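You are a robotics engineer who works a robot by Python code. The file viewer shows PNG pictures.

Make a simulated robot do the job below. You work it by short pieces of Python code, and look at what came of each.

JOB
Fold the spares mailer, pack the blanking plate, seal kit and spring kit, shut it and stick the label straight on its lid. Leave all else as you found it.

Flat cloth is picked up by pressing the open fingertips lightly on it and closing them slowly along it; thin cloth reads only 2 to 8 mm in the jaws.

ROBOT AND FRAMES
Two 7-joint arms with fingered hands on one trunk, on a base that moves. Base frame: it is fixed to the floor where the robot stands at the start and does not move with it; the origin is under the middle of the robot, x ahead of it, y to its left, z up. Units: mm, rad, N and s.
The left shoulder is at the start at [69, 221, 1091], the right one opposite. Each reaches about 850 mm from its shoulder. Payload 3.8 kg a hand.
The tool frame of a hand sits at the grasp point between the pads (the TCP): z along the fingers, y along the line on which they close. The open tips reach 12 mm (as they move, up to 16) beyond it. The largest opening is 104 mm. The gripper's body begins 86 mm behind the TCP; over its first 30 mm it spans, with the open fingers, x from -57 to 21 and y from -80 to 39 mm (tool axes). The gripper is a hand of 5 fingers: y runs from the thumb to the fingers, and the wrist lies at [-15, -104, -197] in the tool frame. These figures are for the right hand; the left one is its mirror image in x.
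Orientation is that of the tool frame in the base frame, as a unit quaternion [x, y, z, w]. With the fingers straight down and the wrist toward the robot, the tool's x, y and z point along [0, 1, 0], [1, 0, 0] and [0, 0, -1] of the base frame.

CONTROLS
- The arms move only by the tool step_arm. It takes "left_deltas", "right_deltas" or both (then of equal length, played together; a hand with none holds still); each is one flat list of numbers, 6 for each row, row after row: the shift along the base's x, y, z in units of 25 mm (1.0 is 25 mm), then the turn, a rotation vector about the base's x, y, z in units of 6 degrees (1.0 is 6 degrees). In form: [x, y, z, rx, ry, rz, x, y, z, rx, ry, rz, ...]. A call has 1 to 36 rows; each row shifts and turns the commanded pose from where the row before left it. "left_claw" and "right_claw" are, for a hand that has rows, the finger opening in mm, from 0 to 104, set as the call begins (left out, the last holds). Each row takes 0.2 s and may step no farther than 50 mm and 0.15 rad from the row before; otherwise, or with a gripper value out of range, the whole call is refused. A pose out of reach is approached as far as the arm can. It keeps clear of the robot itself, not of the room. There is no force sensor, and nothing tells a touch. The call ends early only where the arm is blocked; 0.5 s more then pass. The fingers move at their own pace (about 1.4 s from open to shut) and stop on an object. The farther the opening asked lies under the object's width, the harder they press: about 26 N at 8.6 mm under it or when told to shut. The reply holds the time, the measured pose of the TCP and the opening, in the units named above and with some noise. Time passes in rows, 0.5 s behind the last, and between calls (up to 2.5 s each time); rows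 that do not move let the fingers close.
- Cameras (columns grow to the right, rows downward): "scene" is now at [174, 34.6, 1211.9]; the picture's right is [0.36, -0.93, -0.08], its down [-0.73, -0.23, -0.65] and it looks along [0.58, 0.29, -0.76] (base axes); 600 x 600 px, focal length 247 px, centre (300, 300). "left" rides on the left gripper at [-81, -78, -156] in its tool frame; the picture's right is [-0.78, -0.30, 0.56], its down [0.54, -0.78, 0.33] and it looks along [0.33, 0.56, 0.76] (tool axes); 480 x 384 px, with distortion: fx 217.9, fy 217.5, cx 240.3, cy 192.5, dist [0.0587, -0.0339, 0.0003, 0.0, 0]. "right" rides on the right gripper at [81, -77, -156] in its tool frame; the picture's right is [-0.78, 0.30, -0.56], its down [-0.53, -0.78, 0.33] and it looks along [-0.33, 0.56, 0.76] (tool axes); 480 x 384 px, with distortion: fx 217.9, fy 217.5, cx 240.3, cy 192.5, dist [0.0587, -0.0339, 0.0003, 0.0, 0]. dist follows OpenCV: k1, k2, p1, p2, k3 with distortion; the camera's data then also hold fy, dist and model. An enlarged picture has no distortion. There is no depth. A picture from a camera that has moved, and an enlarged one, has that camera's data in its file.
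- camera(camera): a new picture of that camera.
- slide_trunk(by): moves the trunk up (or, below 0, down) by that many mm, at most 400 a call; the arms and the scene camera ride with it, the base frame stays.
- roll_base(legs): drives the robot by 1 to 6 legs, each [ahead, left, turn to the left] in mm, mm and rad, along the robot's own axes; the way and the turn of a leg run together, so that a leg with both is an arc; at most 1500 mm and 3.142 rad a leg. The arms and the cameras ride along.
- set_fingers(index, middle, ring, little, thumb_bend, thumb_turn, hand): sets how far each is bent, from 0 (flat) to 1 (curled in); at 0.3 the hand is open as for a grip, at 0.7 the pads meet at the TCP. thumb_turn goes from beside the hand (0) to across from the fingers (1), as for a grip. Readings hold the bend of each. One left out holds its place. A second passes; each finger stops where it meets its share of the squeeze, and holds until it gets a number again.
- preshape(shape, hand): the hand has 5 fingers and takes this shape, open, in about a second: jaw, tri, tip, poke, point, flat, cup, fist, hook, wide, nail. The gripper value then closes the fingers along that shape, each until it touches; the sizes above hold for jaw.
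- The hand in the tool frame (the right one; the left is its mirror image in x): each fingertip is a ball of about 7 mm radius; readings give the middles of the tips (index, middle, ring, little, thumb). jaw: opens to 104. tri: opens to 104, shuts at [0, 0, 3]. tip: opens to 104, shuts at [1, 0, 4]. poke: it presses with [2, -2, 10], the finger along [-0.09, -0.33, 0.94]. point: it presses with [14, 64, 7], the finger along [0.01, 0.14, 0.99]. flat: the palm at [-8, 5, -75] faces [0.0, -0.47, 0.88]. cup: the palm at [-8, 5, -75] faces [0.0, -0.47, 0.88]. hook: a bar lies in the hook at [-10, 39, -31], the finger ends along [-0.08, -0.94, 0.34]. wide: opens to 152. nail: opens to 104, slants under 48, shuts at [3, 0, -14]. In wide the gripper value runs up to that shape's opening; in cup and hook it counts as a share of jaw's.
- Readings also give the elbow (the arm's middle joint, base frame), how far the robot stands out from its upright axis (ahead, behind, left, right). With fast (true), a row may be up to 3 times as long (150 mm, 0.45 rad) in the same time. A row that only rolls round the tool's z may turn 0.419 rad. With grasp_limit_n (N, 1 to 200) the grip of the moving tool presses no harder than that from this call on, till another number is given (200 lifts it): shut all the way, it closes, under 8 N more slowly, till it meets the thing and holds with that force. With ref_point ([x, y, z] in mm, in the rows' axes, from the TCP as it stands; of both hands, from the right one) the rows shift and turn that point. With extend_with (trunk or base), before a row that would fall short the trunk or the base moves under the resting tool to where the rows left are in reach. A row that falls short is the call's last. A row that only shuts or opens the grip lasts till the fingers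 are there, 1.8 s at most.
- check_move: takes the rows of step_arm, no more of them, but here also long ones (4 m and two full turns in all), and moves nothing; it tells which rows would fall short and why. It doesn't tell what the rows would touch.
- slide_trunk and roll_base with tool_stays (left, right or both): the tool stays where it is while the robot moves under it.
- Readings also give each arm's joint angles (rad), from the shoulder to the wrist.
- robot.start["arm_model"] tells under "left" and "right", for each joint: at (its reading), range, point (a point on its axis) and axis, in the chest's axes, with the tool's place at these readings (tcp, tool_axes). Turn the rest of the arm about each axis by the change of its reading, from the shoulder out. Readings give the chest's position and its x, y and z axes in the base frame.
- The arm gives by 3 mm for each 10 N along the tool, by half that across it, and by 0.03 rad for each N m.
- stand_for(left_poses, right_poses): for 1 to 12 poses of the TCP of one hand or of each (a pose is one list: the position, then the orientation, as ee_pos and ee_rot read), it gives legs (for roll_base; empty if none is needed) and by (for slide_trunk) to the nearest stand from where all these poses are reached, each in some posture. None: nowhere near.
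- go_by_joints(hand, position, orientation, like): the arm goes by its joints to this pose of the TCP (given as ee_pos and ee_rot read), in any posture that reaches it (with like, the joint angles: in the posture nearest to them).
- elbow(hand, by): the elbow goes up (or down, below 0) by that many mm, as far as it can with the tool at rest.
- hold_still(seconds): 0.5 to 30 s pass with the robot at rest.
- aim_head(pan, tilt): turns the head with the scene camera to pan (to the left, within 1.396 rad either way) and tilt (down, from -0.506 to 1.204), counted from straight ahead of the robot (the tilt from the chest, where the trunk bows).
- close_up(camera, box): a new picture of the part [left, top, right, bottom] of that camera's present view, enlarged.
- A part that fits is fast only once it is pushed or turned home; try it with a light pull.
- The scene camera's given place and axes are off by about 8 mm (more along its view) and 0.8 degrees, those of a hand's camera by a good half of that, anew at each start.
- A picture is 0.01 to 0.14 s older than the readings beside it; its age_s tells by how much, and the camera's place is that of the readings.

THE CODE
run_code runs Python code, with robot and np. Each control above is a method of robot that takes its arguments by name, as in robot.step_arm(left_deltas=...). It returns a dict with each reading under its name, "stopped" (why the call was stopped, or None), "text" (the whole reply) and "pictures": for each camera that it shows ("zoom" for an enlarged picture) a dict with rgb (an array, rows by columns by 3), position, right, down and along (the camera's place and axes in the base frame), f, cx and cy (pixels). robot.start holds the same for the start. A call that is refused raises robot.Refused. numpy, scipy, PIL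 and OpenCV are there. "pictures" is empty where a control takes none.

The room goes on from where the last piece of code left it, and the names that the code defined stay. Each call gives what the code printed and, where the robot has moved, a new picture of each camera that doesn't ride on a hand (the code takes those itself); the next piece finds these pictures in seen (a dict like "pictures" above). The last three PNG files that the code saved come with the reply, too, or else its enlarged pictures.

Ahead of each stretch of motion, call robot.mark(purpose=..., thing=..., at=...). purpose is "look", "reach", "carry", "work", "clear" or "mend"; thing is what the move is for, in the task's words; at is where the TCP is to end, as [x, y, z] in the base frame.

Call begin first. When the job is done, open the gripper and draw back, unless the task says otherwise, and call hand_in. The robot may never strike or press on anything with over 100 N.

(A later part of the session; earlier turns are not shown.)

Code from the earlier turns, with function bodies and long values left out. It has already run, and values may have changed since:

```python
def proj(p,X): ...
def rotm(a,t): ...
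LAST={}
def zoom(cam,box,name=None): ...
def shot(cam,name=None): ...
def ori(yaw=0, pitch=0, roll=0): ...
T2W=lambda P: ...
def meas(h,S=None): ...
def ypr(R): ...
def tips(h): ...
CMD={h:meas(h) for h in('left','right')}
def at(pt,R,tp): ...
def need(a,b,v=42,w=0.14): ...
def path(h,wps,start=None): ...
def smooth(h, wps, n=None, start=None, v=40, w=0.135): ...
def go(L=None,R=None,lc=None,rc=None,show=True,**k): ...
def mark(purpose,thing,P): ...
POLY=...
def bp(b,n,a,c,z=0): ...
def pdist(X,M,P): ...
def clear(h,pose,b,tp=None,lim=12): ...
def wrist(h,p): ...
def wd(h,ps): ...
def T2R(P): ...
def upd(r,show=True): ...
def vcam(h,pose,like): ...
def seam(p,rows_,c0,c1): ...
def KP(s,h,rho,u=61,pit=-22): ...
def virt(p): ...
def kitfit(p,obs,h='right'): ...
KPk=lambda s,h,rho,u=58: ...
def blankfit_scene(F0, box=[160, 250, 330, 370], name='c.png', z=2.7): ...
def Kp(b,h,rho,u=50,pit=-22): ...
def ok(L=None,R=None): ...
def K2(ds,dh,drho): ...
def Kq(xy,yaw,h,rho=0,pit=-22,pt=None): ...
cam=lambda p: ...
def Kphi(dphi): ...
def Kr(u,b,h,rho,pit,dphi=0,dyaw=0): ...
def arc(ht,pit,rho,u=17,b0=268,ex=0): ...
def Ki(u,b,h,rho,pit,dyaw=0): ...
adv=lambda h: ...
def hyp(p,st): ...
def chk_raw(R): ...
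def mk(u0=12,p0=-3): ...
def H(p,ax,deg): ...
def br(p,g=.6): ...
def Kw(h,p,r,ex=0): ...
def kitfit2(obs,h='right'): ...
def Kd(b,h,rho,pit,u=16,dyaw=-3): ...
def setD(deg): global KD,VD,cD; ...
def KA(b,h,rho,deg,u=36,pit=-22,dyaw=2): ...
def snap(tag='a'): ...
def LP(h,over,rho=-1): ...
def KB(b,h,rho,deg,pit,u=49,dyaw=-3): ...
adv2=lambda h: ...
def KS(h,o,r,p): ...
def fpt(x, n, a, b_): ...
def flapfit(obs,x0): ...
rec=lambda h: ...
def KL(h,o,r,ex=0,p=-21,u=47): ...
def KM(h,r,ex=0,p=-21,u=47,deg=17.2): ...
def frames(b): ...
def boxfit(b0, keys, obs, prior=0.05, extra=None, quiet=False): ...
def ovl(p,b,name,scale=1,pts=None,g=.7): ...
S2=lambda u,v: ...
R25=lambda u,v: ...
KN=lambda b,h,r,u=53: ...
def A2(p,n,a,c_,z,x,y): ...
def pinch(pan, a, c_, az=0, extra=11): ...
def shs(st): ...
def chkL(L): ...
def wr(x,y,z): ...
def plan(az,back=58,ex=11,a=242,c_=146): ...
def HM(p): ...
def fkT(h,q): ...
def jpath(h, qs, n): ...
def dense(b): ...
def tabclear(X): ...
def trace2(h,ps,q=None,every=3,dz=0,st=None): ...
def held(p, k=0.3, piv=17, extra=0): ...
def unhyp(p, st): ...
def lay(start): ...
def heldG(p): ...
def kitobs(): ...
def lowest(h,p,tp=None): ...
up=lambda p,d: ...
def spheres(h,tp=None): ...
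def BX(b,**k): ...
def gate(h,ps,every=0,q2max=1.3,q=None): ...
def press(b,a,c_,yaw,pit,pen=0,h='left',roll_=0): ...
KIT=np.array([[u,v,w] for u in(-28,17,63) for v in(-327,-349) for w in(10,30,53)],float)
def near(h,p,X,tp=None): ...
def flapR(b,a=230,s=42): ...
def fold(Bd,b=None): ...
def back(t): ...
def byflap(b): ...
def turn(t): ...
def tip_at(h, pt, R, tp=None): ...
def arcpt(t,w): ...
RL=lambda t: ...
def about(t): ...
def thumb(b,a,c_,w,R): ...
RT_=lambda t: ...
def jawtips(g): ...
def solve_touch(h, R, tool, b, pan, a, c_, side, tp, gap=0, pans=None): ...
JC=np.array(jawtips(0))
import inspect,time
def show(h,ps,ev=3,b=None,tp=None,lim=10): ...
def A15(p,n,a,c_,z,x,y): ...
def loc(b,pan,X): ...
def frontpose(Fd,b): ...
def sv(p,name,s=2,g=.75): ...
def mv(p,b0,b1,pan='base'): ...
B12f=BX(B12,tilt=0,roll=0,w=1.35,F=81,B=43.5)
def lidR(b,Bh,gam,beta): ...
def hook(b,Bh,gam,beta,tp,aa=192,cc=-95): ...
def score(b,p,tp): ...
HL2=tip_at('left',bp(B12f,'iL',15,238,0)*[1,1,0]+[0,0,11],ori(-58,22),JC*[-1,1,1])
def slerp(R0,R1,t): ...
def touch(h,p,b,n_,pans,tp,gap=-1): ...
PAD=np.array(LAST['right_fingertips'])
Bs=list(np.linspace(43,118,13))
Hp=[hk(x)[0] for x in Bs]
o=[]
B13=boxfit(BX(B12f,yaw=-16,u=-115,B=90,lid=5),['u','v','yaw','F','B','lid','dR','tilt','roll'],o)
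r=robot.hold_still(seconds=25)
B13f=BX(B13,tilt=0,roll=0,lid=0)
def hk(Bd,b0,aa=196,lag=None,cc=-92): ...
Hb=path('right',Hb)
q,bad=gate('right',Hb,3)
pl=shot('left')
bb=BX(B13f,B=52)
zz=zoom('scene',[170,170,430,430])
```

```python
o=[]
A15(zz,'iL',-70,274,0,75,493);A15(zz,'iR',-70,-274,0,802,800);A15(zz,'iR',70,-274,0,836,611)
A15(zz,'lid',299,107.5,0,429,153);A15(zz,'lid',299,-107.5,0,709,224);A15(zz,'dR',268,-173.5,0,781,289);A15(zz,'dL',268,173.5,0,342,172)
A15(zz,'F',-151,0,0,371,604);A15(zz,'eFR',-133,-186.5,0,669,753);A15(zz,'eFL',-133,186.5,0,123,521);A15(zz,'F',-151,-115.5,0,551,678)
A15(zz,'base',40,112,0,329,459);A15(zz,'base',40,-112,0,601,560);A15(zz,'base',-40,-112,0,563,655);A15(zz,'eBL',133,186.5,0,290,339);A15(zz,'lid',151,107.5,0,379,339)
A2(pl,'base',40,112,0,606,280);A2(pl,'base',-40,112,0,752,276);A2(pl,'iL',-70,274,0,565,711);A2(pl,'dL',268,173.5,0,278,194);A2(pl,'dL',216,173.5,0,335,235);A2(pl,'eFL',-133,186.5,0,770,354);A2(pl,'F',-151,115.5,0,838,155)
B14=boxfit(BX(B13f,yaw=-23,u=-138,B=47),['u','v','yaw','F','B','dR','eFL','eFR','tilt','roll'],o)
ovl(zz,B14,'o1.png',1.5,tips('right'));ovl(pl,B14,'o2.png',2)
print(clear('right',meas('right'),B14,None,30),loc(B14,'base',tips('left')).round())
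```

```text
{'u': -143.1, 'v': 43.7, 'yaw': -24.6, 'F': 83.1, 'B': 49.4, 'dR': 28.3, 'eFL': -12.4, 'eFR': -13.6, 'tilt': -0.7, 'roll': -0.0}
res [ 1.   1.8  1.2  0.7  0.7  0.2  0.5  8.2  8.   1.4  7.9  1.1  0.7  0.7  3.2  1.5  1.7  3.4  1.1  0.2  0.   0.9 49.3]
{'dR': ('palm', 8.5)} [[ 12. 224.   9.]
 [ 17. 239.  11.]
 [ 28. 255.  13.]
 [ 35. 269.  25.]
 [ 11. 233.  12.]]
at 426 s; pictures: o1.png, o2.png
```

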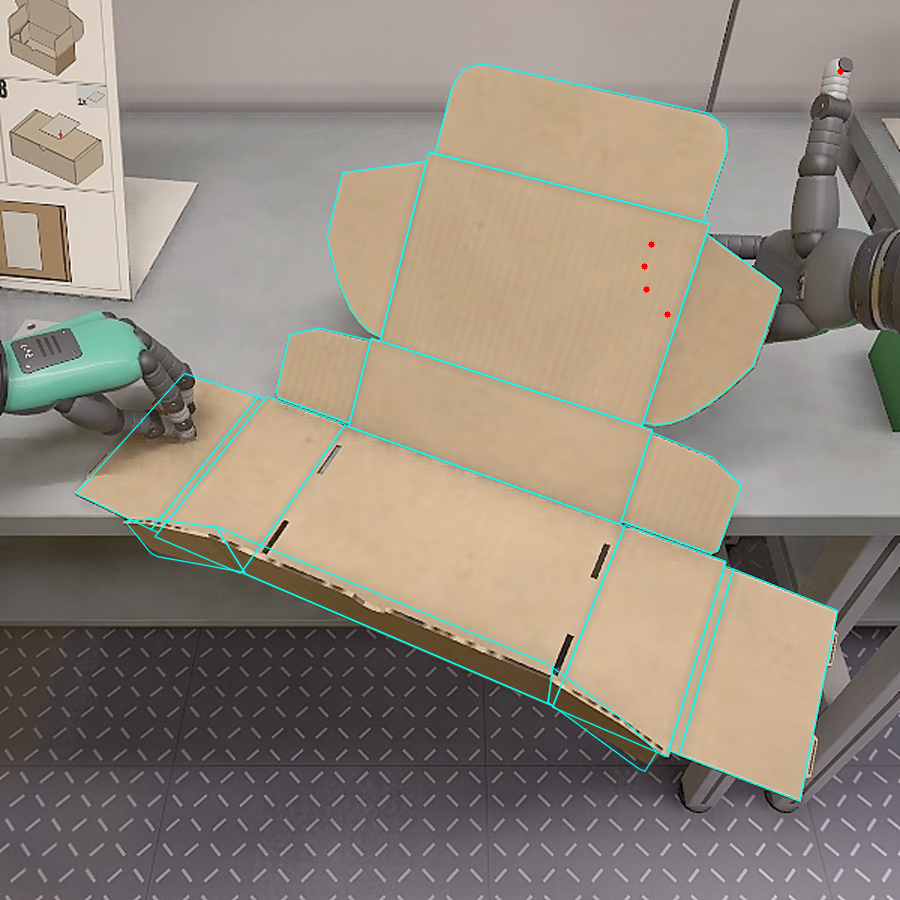

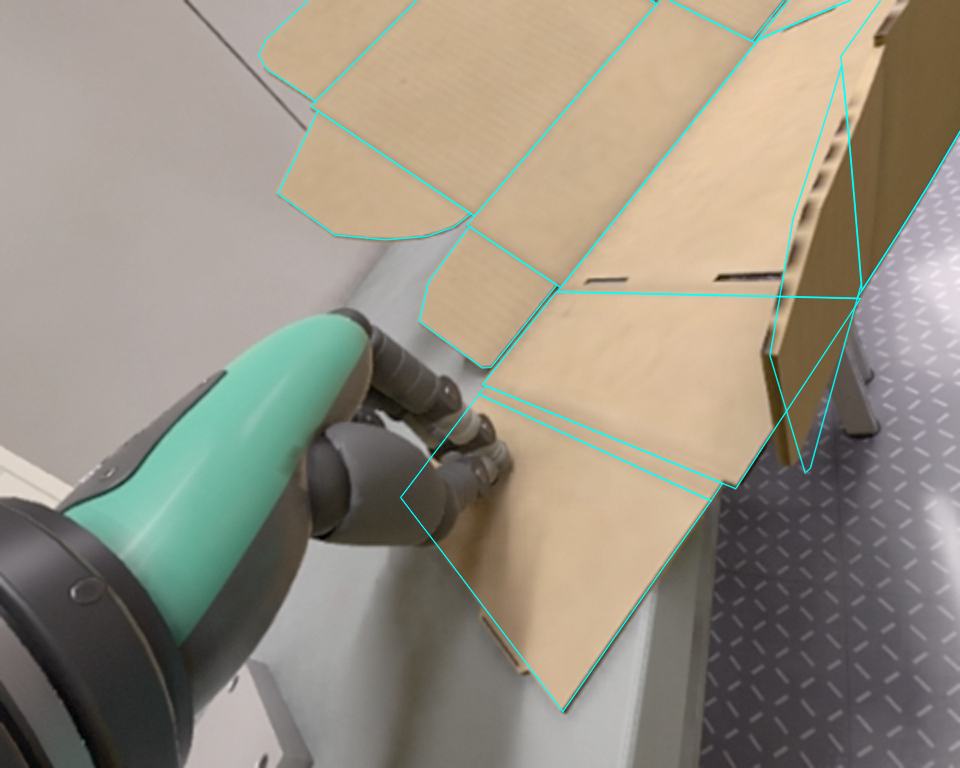

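```python
from scipy.optimize import minimize
B14=BX(B14,F=78,eFL=-6,eFR=-6,tilt=0,roll=0,dR=26)
BT=BX(B14,u=-78,v=22,yaw=-6,B=88)
def ftips(gf,gt):
    t=jawtips(gf);t[4]=jawtips(gt)[4];return t
def dists(h,p,b,tp,pans):
    n,X,r=spheres(h,tp);X=X@p[1].T+p[0];f=frames(b);n=np.array(n)
    return n,X,r,{k:pdist(X,f[k],POLY[k])-r for k in pans}
def Tpose(x,b):
    R=rotm([0,0,1],np.radians(b['yaw']))@ori(x[0],x[1],x[2]);tp=ftips(x[3],x[4])
    return at(bp(b,'base',x[5],x[6],8.7),R,tp[4]*[-1,1,1]),tp
def Tcost(x,b0,pr=False):
    b=BX(b0,eBL=x[7]);p,tp=Tpose(x,b)
    n,X,r,D=dists('left',p,b,tp,['base','B','lid','dL','eBL','eFL','F','oL'])
    I=loc(b,'B',X[n=='indextip'])[0];Mi=loc(b,'B',X[n=='middletip'])[0]
    th=np.array([k.startswith('thumb') for k in n]);fi=np.array([k.startswith(('index','middle','ring','little')) for k in n])
    c={'base':np.min(D['base'][~th]),'table':np.min((X[:,2]-r)[~th])-2,'thumbshaft':np.min(D['base'][n=='thumb'][3:])+2,'lid':D['lid'].min(),'dL':D['dL'].min(),'eFL':D['eFL'].min(),'F':D['F'].min(),'earT':D['eBL'][th|(n=='thenar')].min(),'ear':D['eBL'].min()+5,'B':D['B'].min()+5}
    pen=sum(max(0,5-v)**2 for v in c.values())+(D['B'][fi].min())**2+max(0,I[1]-104)**2*.5+max(0,I[2]+7)**2
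    # the fingers must stay on the ear's outer side
    E=loc(b,'eBL',X[fi]);ins=(E[:,1]>118)&(E[:,1]<186)&(E[:,0]<148);pen+=np.sum(np.maximum(0,E[ins,2]+5)**2)*.2
    steep=np.degrees(np.arcsin(-p[1][2,2]));ax=p[1]@(tp[4]*[-1,1,1]-[-3,-27,-96]);ths=np.degrees(np.arcsin(-ax[2]/np.linalg.norm(ax)))
    if pr: print(np.round(x),{k:round(float(v)) for k,v in c.items()},'index',I.round(),'mid',Mi.round(),'thumb steep',round(ths),'wrist',wrist('left',p).round(),wd('left',[p]))
    return pen-.6*ths+.25*x[6]+.004*(x[5]-5)**2
bnd=[(-130,30),(-40,70),(-90,30),(20,125),(20,125),(-30,50),(55,100),(30,120)]
rs=[];rng=np.random.default_rng(0);t0=time.time()
for k in range(6):
    x0=np.array([-10,15,-50,80,80,5,80,60.])+rng.normal(size=8)*[25,15,12,12,12,10,6,12]
    s=minimize(Tcost,np.clip(x0,*np.array(bnd).T),args=(BT,),bounds=bnd,method='L-BFGS-B',options=dict(eps=.2,maxiter=60));rs.append(s);print(round(s.fun,1),end=' ');Tcost(s.x,BT,True)
print(time.time()-t0)
```

```text
365.2 [  3.  28. -30.  82.  69.  -1.  89.  69.] {'base': 34, 'table': 33, 'thumbshaft': 17, 'lid': -4, 'dL': -2, 'eFL': 4, 'F': 26, 'earT': 28, 'ear': -2, 'B': -3} index [129.  87.   0.] mid [121. 101.  -4.] thumb steep 58 wrist [-196.  229.  127.] [470.]
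303.7 [-19.  21. -65.  81.  54.  20.  87.  78.] {'base': 26, 'table': 1, 'thumbshaft': 8, 'lid': 11, 'dL': 6, 'eFL': 74, 'F': 85, 'earT': -9, 'ear': -4, 'B': 9} index [119.  60. -13.] mid [105.  65. -20.] thumb steep 27 wrist [-53. 315.  52.] [633.]
232.4 [-28.   5.  -7.  92.  82.  10.  60.  39.] {'base': 18, 'table': 7, 'thumbshaft': 24, 'lid': -11, 'dL': 4, 'eFL': 83, 'F': 76, 'earT': 64, 'ear': 32, 'B': 6} index [ 94.   7. -20.] mid [ 92.  22. -28.] thumb steep 81 wrist [-101.  153.  201.] [522.]
-7.1 [ 13.  12. -42.  82.  83.  -8.  88.  56.] {'base': 12, 'table': 5, 'thumbshaft': 18, 'lid': 15, 'dL': 4, 'eFL': 14, 'F': 44, 'earT': 24, 'ear': 5, 'B': 5} index [109. 104.  -9.] mid [ 97. 117.  -9.] thumb steep 50 wrist [-176.  244.  133.] [483.]
381.5 [ -6.  25. -44.  87.  73.  -1.  88.  79.] {'base': 30, 'table': 25, 'thumbshaft': 15, 'lid': -8, 'dL': -5, 'eFL': 19, 'F': 58, 'earT': 4, 'ear': 0, 'B': -1} index [128.  74.  -5.] mid [117.  85. -11.] thumb steep 47 wrist [-147.  278.  106.] [522.]
-9.5 [ 16.  11. -40.  94.  84.  -9.  81.  62.] {'base': 13, 'table': 4, 'thumbshaft': 18, 'lid': 13, 'dL': 4, 'eFL': 11, 'F': 33, 'earT': 25, 'ear': 5, 'B': 5} index [108. 105. -12.] mid [ 96. 117. -11.] thumb steep 53 wrist [-183.  227.  141.] [473.]
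76.19928860664368
at 426 s; pictures: none, as the robot has not moved
```

```python
def rotb(b,piv,d):
    Rz=rotm([0,0,1],np.radians(d))[:2,:2];c=np.array(piv[:2])+Rz@(np.array([b['u'],b['v']])-piv[:2]);return BX(b,u=c[0],v=c[1],yaw=b['yaw']+d)
def bori(b,*a): return rotm([0,0,1],np.radians(b['yaw']))@ori(*a)
piv=tips('left')[[0,1]].mean(0);print(piv,{k:round(float(rotb(B14,piv,18.6)[k]),1) for k in('u','v','yaw')})
def pushp(b,ry=25):
    R=bori(b,ry,26);p=tip_at('right',bp(b,'base',55,-10,0)*[1,1,0]+[0,0,17],R,JC)
    return touch('right',p,b,frames(b)['base'][:3,0],['B','lid'],JC,gap=-1.5)
Pp=[pushp(rotb(B14,piv,d),25-d*.3) for d in np.linspace(0,19,6)]
f=frames(B14)['lid'];a_,c_,n_=f[:3,:3].T;P0=CMD['right'];ab=frames(B14)['base'][:3,0]
out1=(P0[0]-c_*70-n_*4,P0[1]);out2=(P0[0]-c_*135+n_*22,P0[1])
R1=smooth('right',[out1,out2])
pre=(Pp[0][0]-ab*14,Pp[0][1])
w2=(np.array([-135,-185,185.]),slerp(P0[1],pre[1],.4));w3=(pre[0]+[-25,-45,110],slerp(P0[1],pre[1],.88))
R2=smooth('right',[w2,w3,(pre[0]+[-4,-4,40],pre[1]),pre],start=out2)
for p in R1: print(p[0].round(),clear('right',p,B14,PAD,15),near('right',p,KIT,PAD))
for i,p in enumerate(R2):
    if i%2==0 or i>len(R2)-4: print(i,p[0].round(),clear('right',p,B14,PAD if i<len(R2)*.7 else JC,25),clear('right',p,B14,JC,25),T2R(wrist('right',p)).round())
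for p in Pp: print(p[0].round(),ypr(p[1]).round())
q,bad=gate('right',R1+R2+Pp,4)
```

```text
[-33.5 248.1  10.4] {'u': -72.2, 'v': 19.4, 'yaw': -6.0}
[  -9. -143.  167.] {} ('palm', 112.3)
[ -24. -174.  167.] {} ('little', 89.5)
[ -44. -201.  172.] {} ('little', 77.2)
[ -69. -225.  184.] {} ('little', 81.6)
0 [ -85. -223.  184.] {} {} [ 382. -424. 1108.]
2 [-113. -213.  185.] {} {} [ 354. -401. 1133.]
4 [-131. -197.  185.] {} {} [ 333. -367. 1154.]
6 [-135. -176.  184.] {'dR': ('indextip', 23.1)} {} [ 323. -324. 1170.]
8 [-133. -140.  177.] {'dR': ('ringtip', 13.3)} {} [ 316. -264. 1173.]
10 [-129.  -94.  163.] {} {} [ 309. -193. 1162.]
12 [-123.  -48.  142.] {} {} [ 303. -122. 1137.]
14 [-108.   -6.   98.] {} {} [ 306.  -60. 1084.]
15 [-99.   7.  61.] {} {} [ 310.  -38. 1042.]
16 [-96.  11.  23.] {'base': ('thumbtip', 6.9), 'F': ('wrist', 24.6), 'B': ('ringtip', 9.1), 'table': ('thumbtip', 9.5)} {'base': ('thumbtip', 6.9), 'F': ('wrist', 24.6), 'B': ('ringtip', 9.1), 'table': ('thumbtip', 9.5)} [ 314.  -35. 1004.]
[-83.   5.  23.] [ 0. 26.  0.]
[-66.   2.  23.] [ 3. 26.  0.]
[-49.   1.  23.] [ 6. 26.  0.]
[-33.   0.  23.] [ 8. 26.  0.]
[-16.   1.  23.] [11. 26.  0.]
[ 1.  3. 23.] [14. 26. -0.]
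   0 [  35.   28.   11.  152.  119. -121.  125.] elbow [-453. -273.  159.] wd [490.]
   4 [  14.   42.   30.  176.  131. -135.  118.] elbow [-512. -317.  157.] wd [442.]
   8 [  -2.   50.   26.  210.  107. -130.  106.] elbow [-555. -337.  162.] wd [361.]
   12 [   2.   57.   -4.  229.   61. -125.  104.] elbow [-542. -347.  169.] wd [311.]
   16 [  21.   47.  -58.  224.   -7. -128.  101.] elbow [-499. -308.  157.] wd [324.]
   20 [  27.   32.  -89.  180.  -56. -106.  112.] elbow [-485. -259.  143.] wd [433.]
   24 [ 42.  36. -86. 163. -33. -84. 100.] elbow [-444. -271.  163.] wd [468.]
   26 [ 54.  36. -89. 150. -18. -70.  91.] elbow [-417. -272.  178.] wd [494.]
right end q [ 54.  36. -89. 150. -18. -70.  91.] bad []
at 426 s; pictures: none, as the robot has not moved
```

```python
ok(None,R1+R2)
mark('mend','spares mailer',Pp[-1][0])
go(None,R1,show=False)
go(None,R2,rc=0)
print(LAST['right_fingertips'],LAST['right_bend'])
pr=shot('right');ovl(pr,B14,'o2.png',2,tips('right'))
zz=zoom('scene',[170,170,430,430]);ovl(zz,B14,'o1.png',1.5,tips('right'))
```

```text
check 21 rows: every row is in reach
right fingertips at the last pose, as now bent (base frame): [[620.0, -34.0, 893.0], [627.0, -49.0, 893.0], [632.0, -64.0, 897.0], [626.0, -85.0, 912.0], [466.0, 21.0, 928.0]]
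t 430.9 stopped None
  left [-37.  252.5  12.8] [-58.1  22.8   0.4] err [ 1.4 -2.4  7. ] grip 0.0 elbow [-442.  412.  202.] q [  46   62  -37  122  168  -98 -130]
  right [-95.9  12.3  22.6] [ 0.4 27.5  0.4] err [-0.3  1.2 -0.6] grip 37.4 elbow [-494. -255.  138.] q [  23   30  -86  179  -61 -102  112]
[[5.9, 55.5, 3.7], [-11.2, 3.6, 4.0], [-27.4, 5.2, 0.2], [-43.2, 43.1, -13.7], [0.2, -17.6, 2.2]] [0.32, 0.71, 0.71, 0.44, 0.6, 1.0]
at 431 s; pictures: scene, o2.png, o1.png
```

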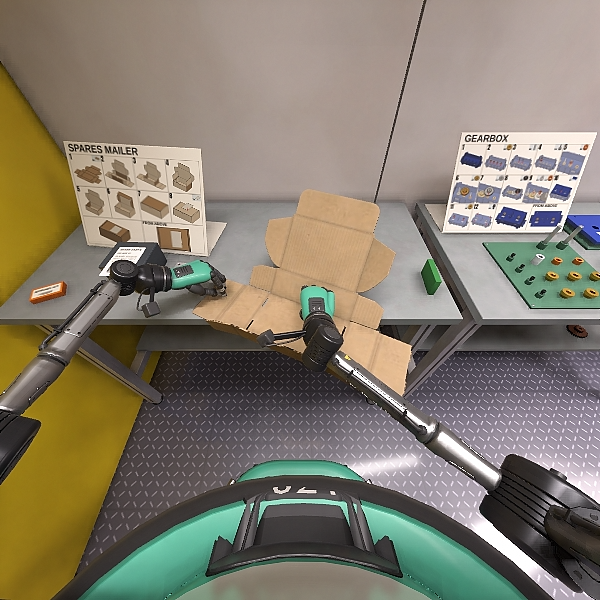

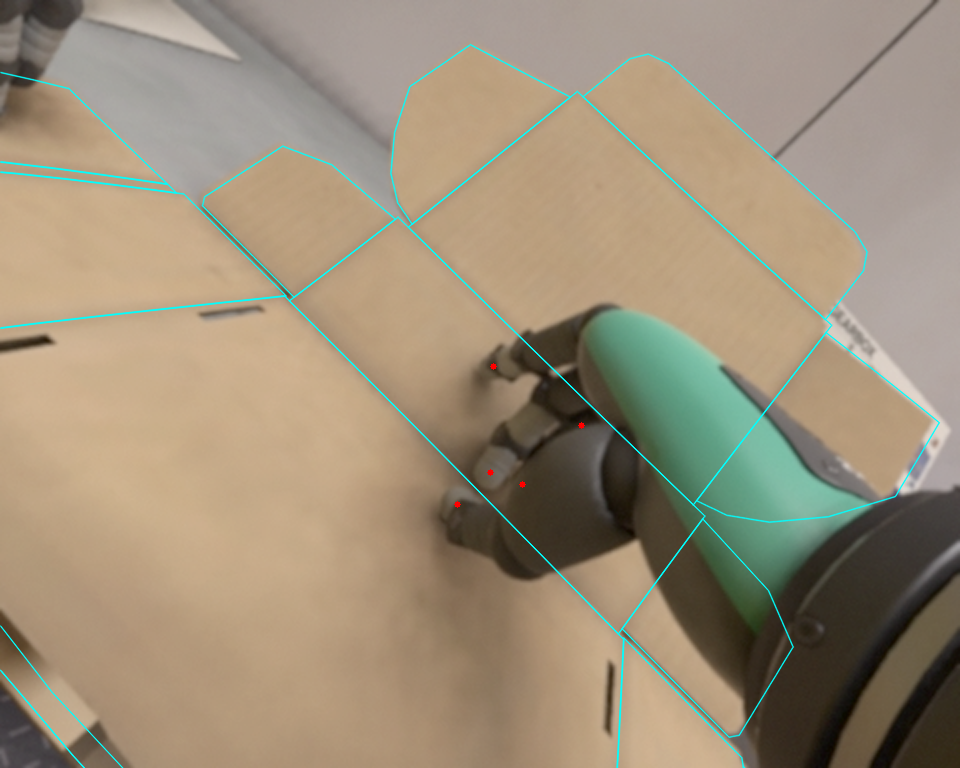

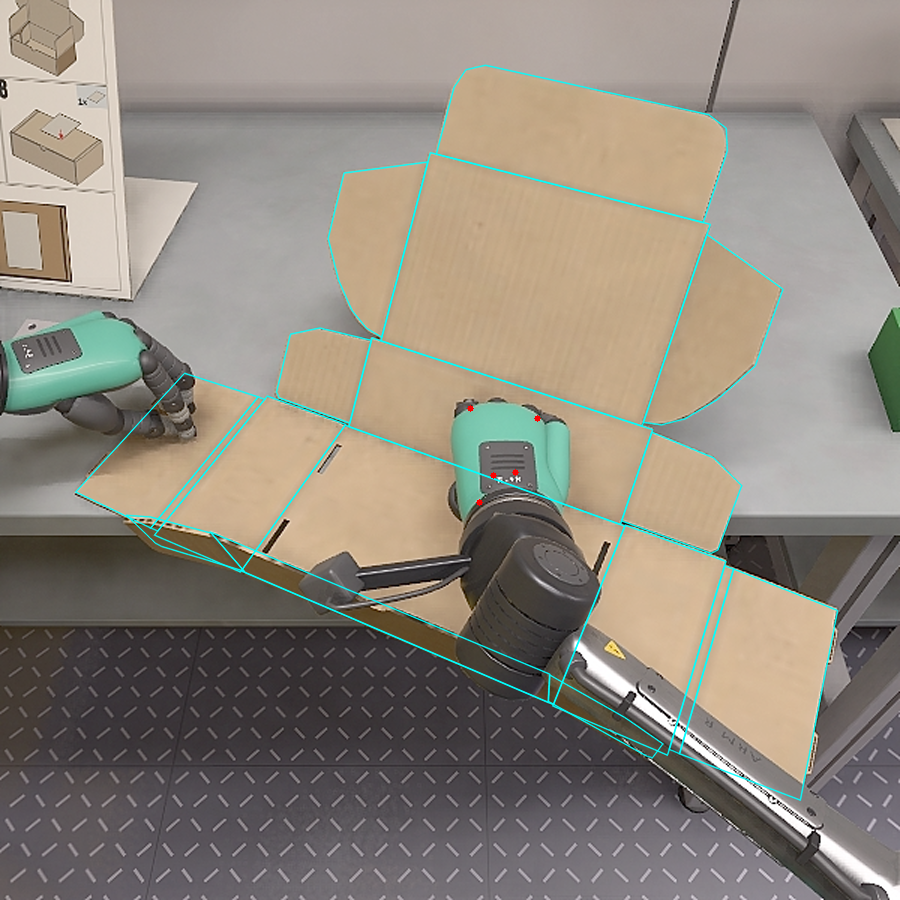

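```python
r=robot.hold_still(seconds=1.5);upd(r);print(LAST['right_fingertips'],LAST['right_bend'],LAST['right_shape'])
print(clear('right',meas('right'),B14))
```

```text
t 432.9 stopped None
  left [-36.9 252.4  12.8] [-58.1  22.8   0.4] err [ 1.5 -2.4  7. ] grip 0.0 elbow [-442.  412.  202.] q [  46   62  -37  122  168  -98 -130]
  right [-94.7  12.2  20.2] [ 0.3 27.5  0.4] err [ 1.   1.1 -3. ] grip 22.9 elbow [-494. -253.  140.] q [  23   30  -86  178  -61 -101  112]
[[6.7, 47.5, 5.3], [-11.0, 2.5, 1.9], [-27.0, 19.0, -0.3], [-42.7, 42.1, -11.7], [2.0, 4.4, -0.6]] [0.37, 0.72, 0.61, 0.45, 0.79, 1.0] jaw
{'base': ('middletip', 9.7), 'B': ('indextip', 0.9)}
at 433 s; pictures: scene
```

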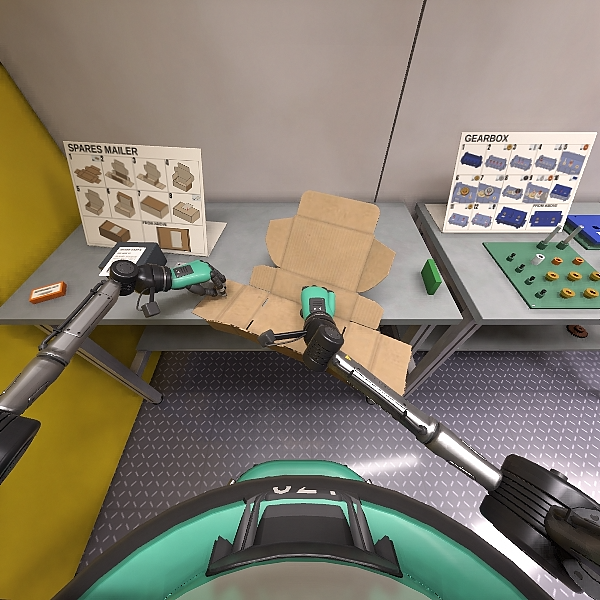

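```python
Rr=path('right',[(Pp[0][0],Pp[0][1],2)])+path('right',[(p[0],p[1],2) for p in Pp[1:]],Pp[0])
go([up(HL2,-8),up(HL2,-5.5)],Rr)
print(LAST['right_fingertips'],LAST['right_bend'])
bb=rotb(B14,piv,18.6)
pl=shot('left');ovl(pl,bb,'o2.png',2,tips('right'))
zz=zoom('scene',[170,170,430,430]);ovl(zz,bb,'o1.png',1.5,tips('right'))
```

```text
t 438.3 stopped None
  left [-36.6 253.5  14.7] [-58.   22.5   0.3] err [ 1.9 -1.4  3.4] grip 0.0 elbow [-445.  414.  204.] q [  46   62  -37  123  168  -98 -129]
  right [ 2.8  4.3 20.4] [13.2 27.5  0.4] err [ 1.7  1.8 -2.8] grip 0.0 elbow [-426. -267.  171.] q [ 49  34 -85 149 -24 -66  92]
[[4.6, -3.3, 0.5], [-9.6, -5.8, -1.3], [-28.1, 3.5, -0.3], [-43.4, 5.8, -11.6], [-1.6, 22.0, -9.3]] [0.74, 0.74, 0.71, 0.71, 0.76, 1.0]
at 438 s; pictures: scene, o2.png, o1.png
```

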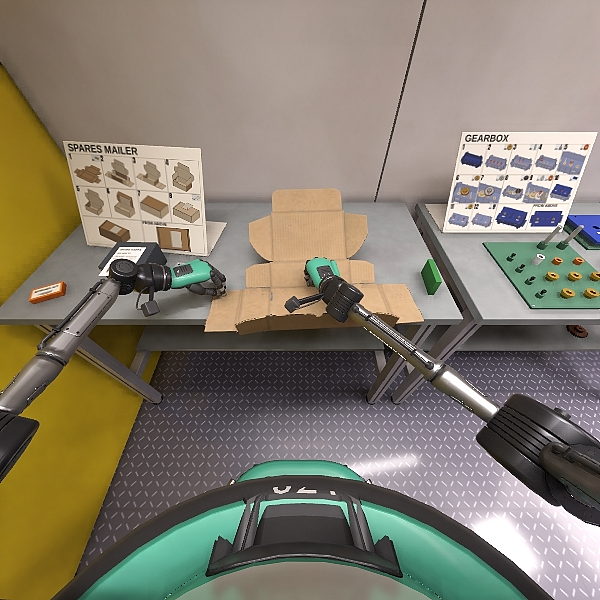

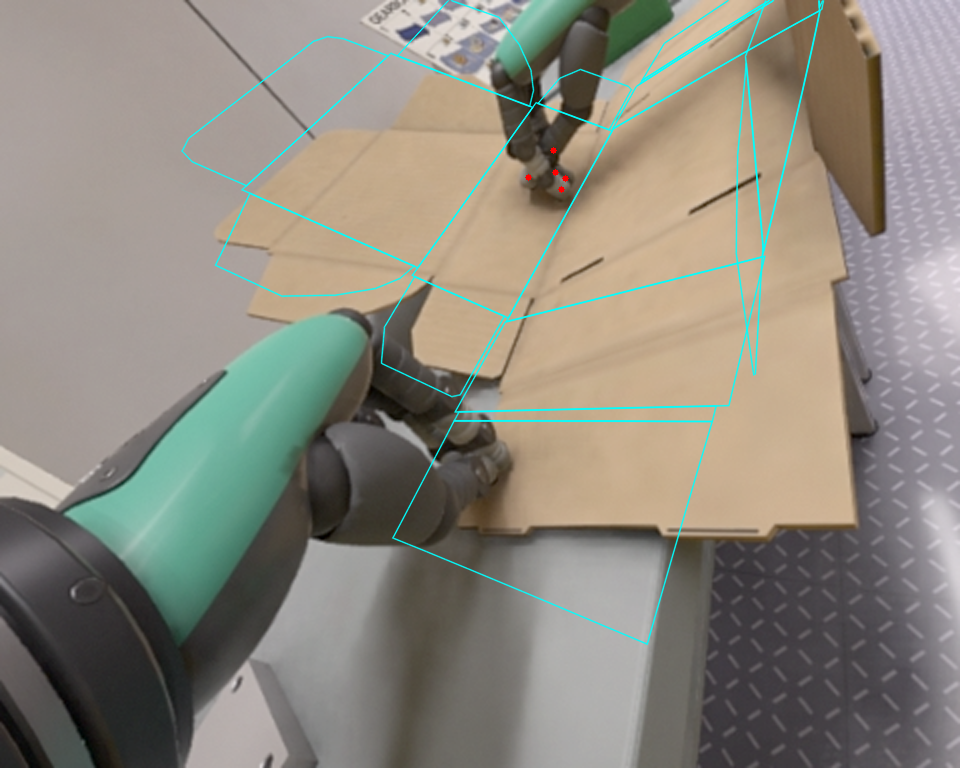

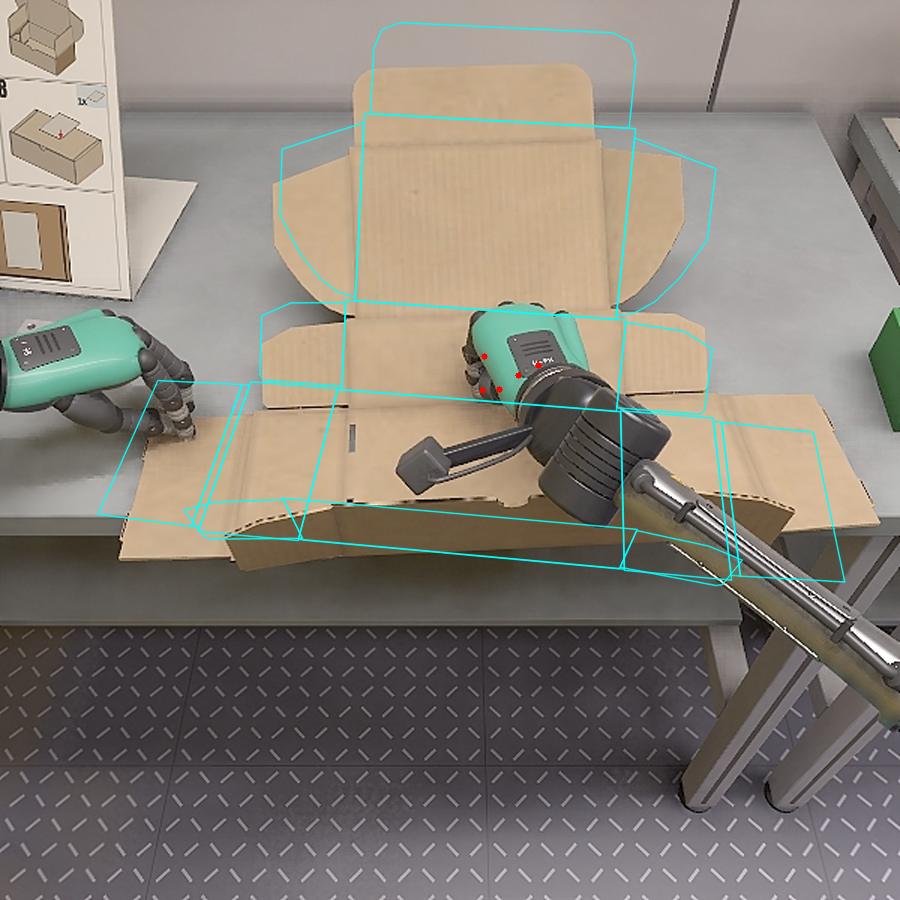

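```python
o=[]
A15(zz,'iL',-70,274,0,119,558);A15(zz,'iR',-70,-274,0,880,524);A15(zz,'iR',70,-274,0,813,394)
A15(zz,'lid',299,107.5,0,350,146);A15(zz,'lid',299,-107.5,0,601,139);A15(zz,'dR',268,-173.5,0,681,156);A15(zz,'dL',268,173.5,0,273,184)
A15(zz,'F',-151,0,0,515,499);A15(zz,'eFR',-133,-186.5,0,795,510);A15(zz,'eFL',-133,186.5,0,226,536);A15(zz,'F',-151,115.5,0,333,505)
A15(zz,'base',40,112,0,352,438);A15(zz,'eBL',133,186.5,0,264,341);A15(zz,'lid',151,107.5,0,356,317);A15(zz,'eBR',133,-186.5,0,704,328)
A2(pl,'base',40,112,0,582,269);A2(pl,'base',-40,112,0,725,194);A2(pl,'iL',-70,274,0,857,526);A2(pl,'dL',268,173.5,0,247,315);A2(pl,'eFL',-133,186.5,0,875,54);A2(pl,'oL',-77,194.5,0,847,278)
B15=boxfit(BX(B14,yaw=3,u=-75,v=5,B=33),['u','v','yaw','F','B','dR','eFL','eFR','tilt','roll','w'],o)
ovl(zz,B15,'o1.png',1.5,tips('right'));ovl(pl,B15,'o2.png',2)
print(clear('right',meas('right'),B15,None,30),loc(B15,'base',tips('left')).round(),loc(B15,'base',tips('right')).round())
print([bp(B15,k,a,c).round() for k,a,c in[('iR',-70,-270),('oR',-77,-190),('iL',-70,270),('oL',-77,190)]])
```

```text
{'u': -75.6, 'v': -1.9, 'yaw': 3.3, 'F': 78.2, 'B': 38.6, 'dR': 30.1, 'eFL': -7.8, 'eFR': -6.5, 'tilt': 4.1, 'roll': 0.4, 'w': 3.6}
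res [0.5 0.6 0.5 0.1 0.4 0.4 0.3 0.7 0.  0.7 0.5 0.5 1.8 0.2 1.4 1.  1.6 0.7 0.4 0.2 1. ]
{'base': ('indextip', 6.2), 'F': ('wrist', 4.2), 'B': ('ringtip', 0.9), 'table': ('indextip', 11.2)} [[ 51. 243.   4.]
 [ 62. 254.   7.]
 [ 79. 263.  10.]
 [ 90. 272.  23.]
 [ 54. 251.   8.]] [[ 74.   6.  15.]
 [ 74.  -9.  15.]
 [ 85. -25.  19.]
 [ 84. -41.  30.]
 [ 91.   3.  36.]]
[array([-130., -275.,   12.]), array([-141., -196.,   13.]), array([-161.,  264.,   16.]), array([-163.,  183.,   16.])]
at 438 s; pictures: o1.png, o2.png
```

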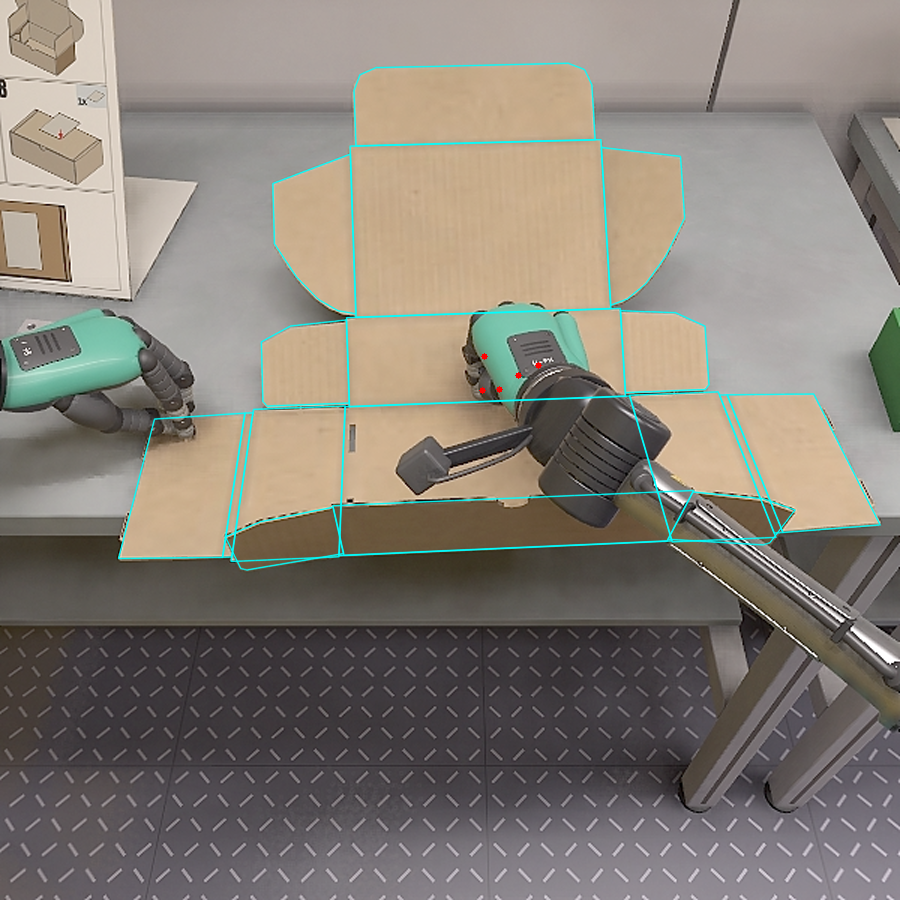

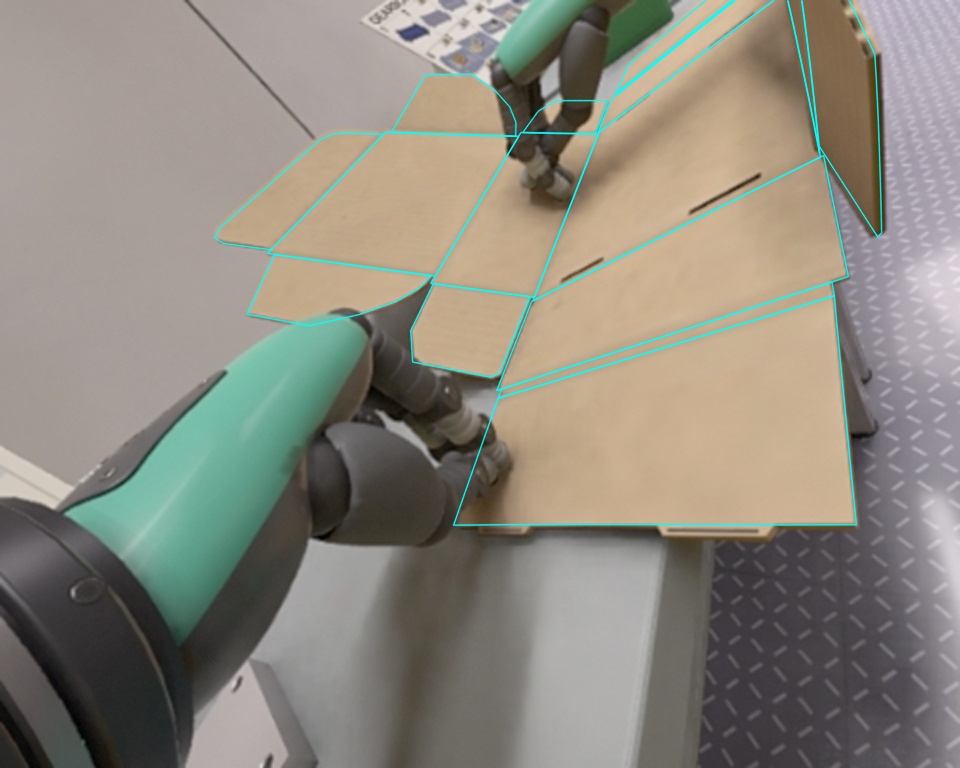

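```python
B15f=BX(B15,tilt=0,roll=0,w=1.35,B=46,dR=29)
J20=jawtips(20)
HR=tip_at('right',bp(B15f,'base',8,0,0)*[1,1,0]+[0,0,11],ori(62,9),J20)
P0=CMD['right']
Rr=smooth('right',[(P0[0]+[-22,-2,16],ori(24,23)),up(HR,14),up(HR,1)])+[up(HR,-3),up(HR,-6)]
for p in Rr: print(p[0].round(),clear('right',p,B15f,J20,15))
print(clear('right',HR,BX(B15f,B=90),J20,30),(J20@HR[1].T+HR[0]).round())
q,bad=gate('right',Rr,4);assert not bad;ok(None,Rr)
mark('reach','spares mailer, base (hold down)',HR[0])
go(None,Rr,rc=20)
print(LAST['right_fingertips'],LAST['right_bend'])
pl=shot('left');ovl(pl,B15f,'o2.png',2,tips('right'))
zz=zoom('scene',[170,170,430,430]);ovl(zz,B15f,'o1.png',1.5,tips('right'))
```

```text
[-15.   1.  37.] {}
[-29.  -0.  39.] {}
[-42.  -2.  39.] {}
[-54.  -3.  38.] {}
[-64.  -5.  36.] {}
[-70.  -6.  33.] {}
[-72.  -6.  18.] {'base': ('thumbtip', 2.0), 'table': ('thumbtip', 4.5)}
[-72.  -6.  14.] {'base': ('thumbtip', -2.0), 'table': ('thumbtip', 0.5)}
[-72.  -6.  11.] {'base': ('thumbtip', -5.0), 'table': ('thumbtip', -2.5)}
{'base': ('thumbtip', 1.0), 'B': ('little', 8.6), 'lid': ('little', 8.8), 'table': ('thumbtip', 3.5)} [[-69.  12.  15.]
 [-54.   4.  15.]
 [-39.  -3.  19.]
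 [-27. -11.  33.]
 [-80. -21.  11.]]
   0 [ 57.  46. -92. 160.   5. -68.  75.] elbow [-414. -300.  191.] wd [475.]
   4 [  95.   70. -133.  161.  102.  -52.    4.] elbow [-372. -358.  275.] wd [473.]
   8 [ 104.   65. -143.  145.  149.  -56.  -48.] elbow [-354. -344.  284.] wd [504.]
right end q [ 104.   65. -143.  145.  149.  -56.  -48.] bad []
check 9 rows: every row is in reach
right fingertips at the last pose, as now bent (base frame): [[595.0, -67.0, 856.0], [611.0, -72.0, 857.0], [629.0, -66.0, 857.0], [644.0, -68.0, 869.0], [606.0, -45.0, 870.0]]
t 440.6 stopped None
  left [-36.8 253.5  14.9] [-58.   22.6   0.2] err [ 1.6 -1.4  3.6] grip 0.0 elbow [-442.  412.  205.] q [  46   62  -37  122  168  -98 -129]
  right [-70.   -4.4   9.7] [61.7 10.9  0.3] err [ 1.8  1.3 -0.9] grip 5.1 elbow [-353. -343.  287.] q [ 106   65 -148  144  157  -50  -53]
[[5.4, -2.9, -1.7], [-9.8, -7.0, -5.8], [-28.3, 16.2, -0.5], [-42.9, 18.5, -12.7], [-0.2, 19.4, -11.7]] [0.74, 0.76, 0.63, 0.63, 0.83, 1.0]
at 441 s; pictures: scene, o2.png, o1.png
```

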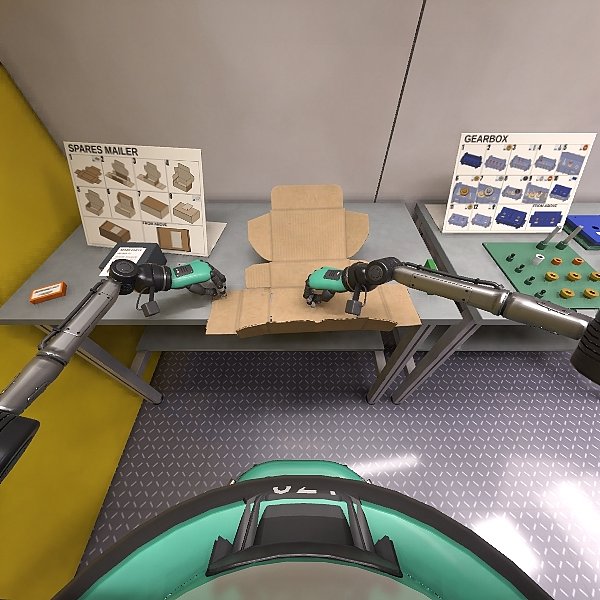

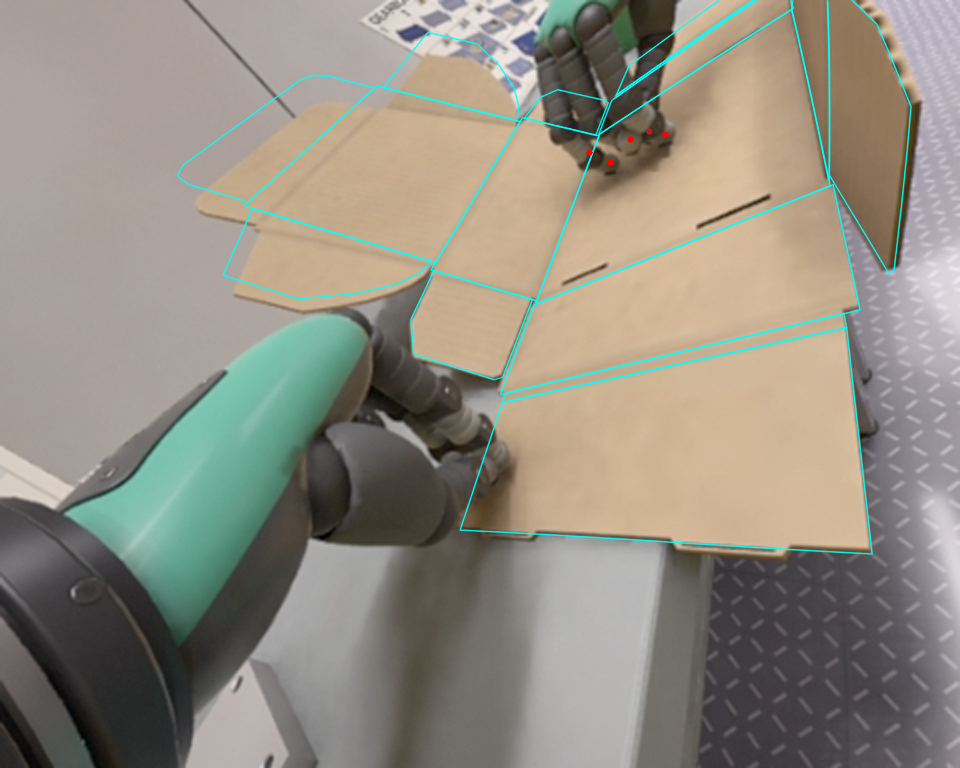

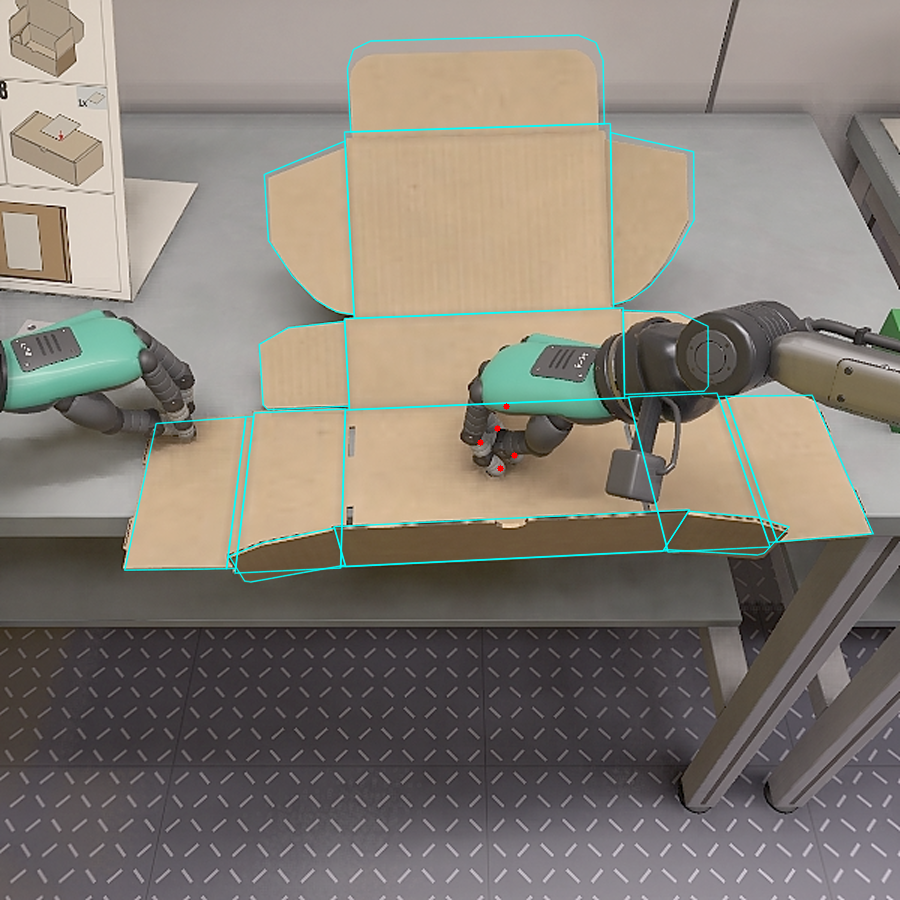

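```python
mark('mend','right fingers crossed',HR[0])
p1=(HR[0]+[-10,-8,10],HR[1])
go(None,path('right',[(p1[0],p1[1],2)])+[p1]*4,rc=56)
print(LAST['right_fingertips'],LAST['right_bend'])
pr=shot('right');sv(pr,'o2.png',1.5)
```

```text
t 443.0 stopped None
  left [-36.4 253.4  14.7] [-58.   22.6   0.3] err [ 2.1 -1.4  3.4] grip 0.0 elbow [-439.  415.  205.] q [  46   62  -37  123  168  -98 -129]
  right [-80.8 -12.5  22.3] [61.7 10.6  0.3] err [ 1.   1.3 -4.3] grip 12.5 elbow [-357. -360.  299.] q [ 110   72 -151  153  154  -50  -46]
[[6.8, 1.9, -1.9], [-10.2, -4.2, -10.1], [-28.7, 35.3, 0.3], [-43.8, 36.4, -12.3], [0.2, 19.7, -14.3]] [0.73, 0.76, 0.49, 0.48, 0.82, 1.0]
at 443 s; pictures: scene, o2.png
```

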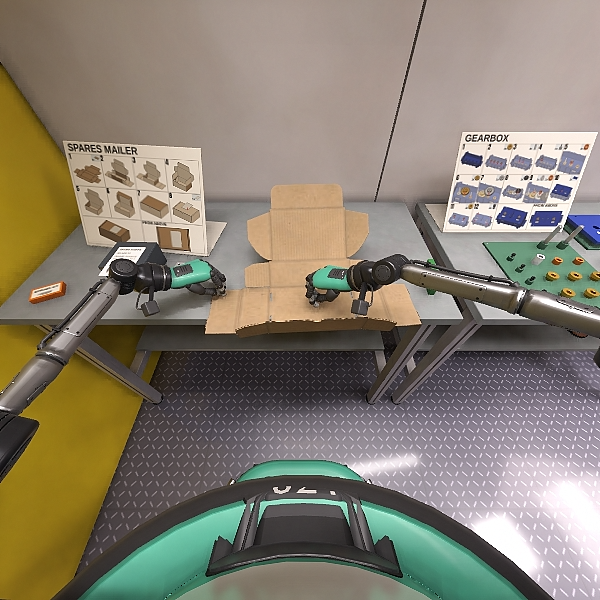

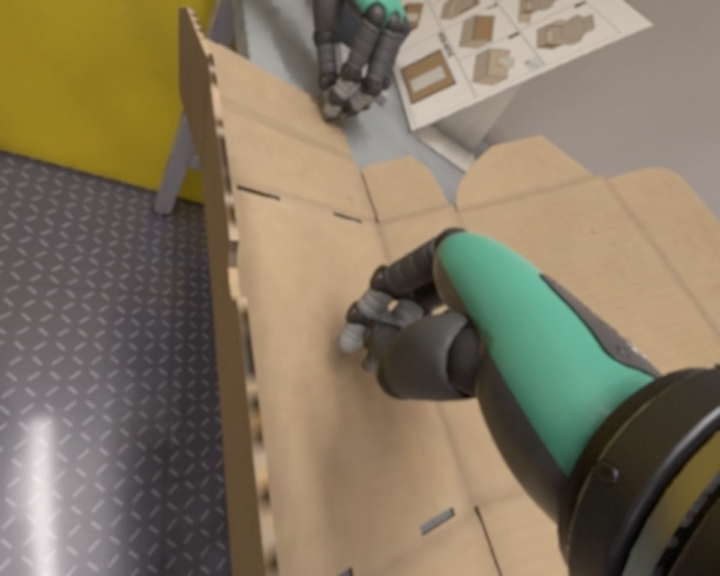

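```python
z1=zoom('right',[205,165,325,285]);sv(z1,'o1.png',1.3,.55)
pl=shot('left');uv=proj(pl,T2W(tips('right')[[0,1,4]].mean(0)))[0];print(uv)
z2=zoom('left',[int(uv[0]-45),max(0,int(uv[1]-55)),int(uv[0]+45),max(0,int(uv[1]-55))+90]);sv(z2,'o2.png',1.3,.55)
z3=zoom('scene',[295,270,345,320]);sv(z3,'o3.png',1.3,.55)
```

```text
[327.8  50.2]
at 444 s; pictures: o1.png, o2.png, o3.png
```

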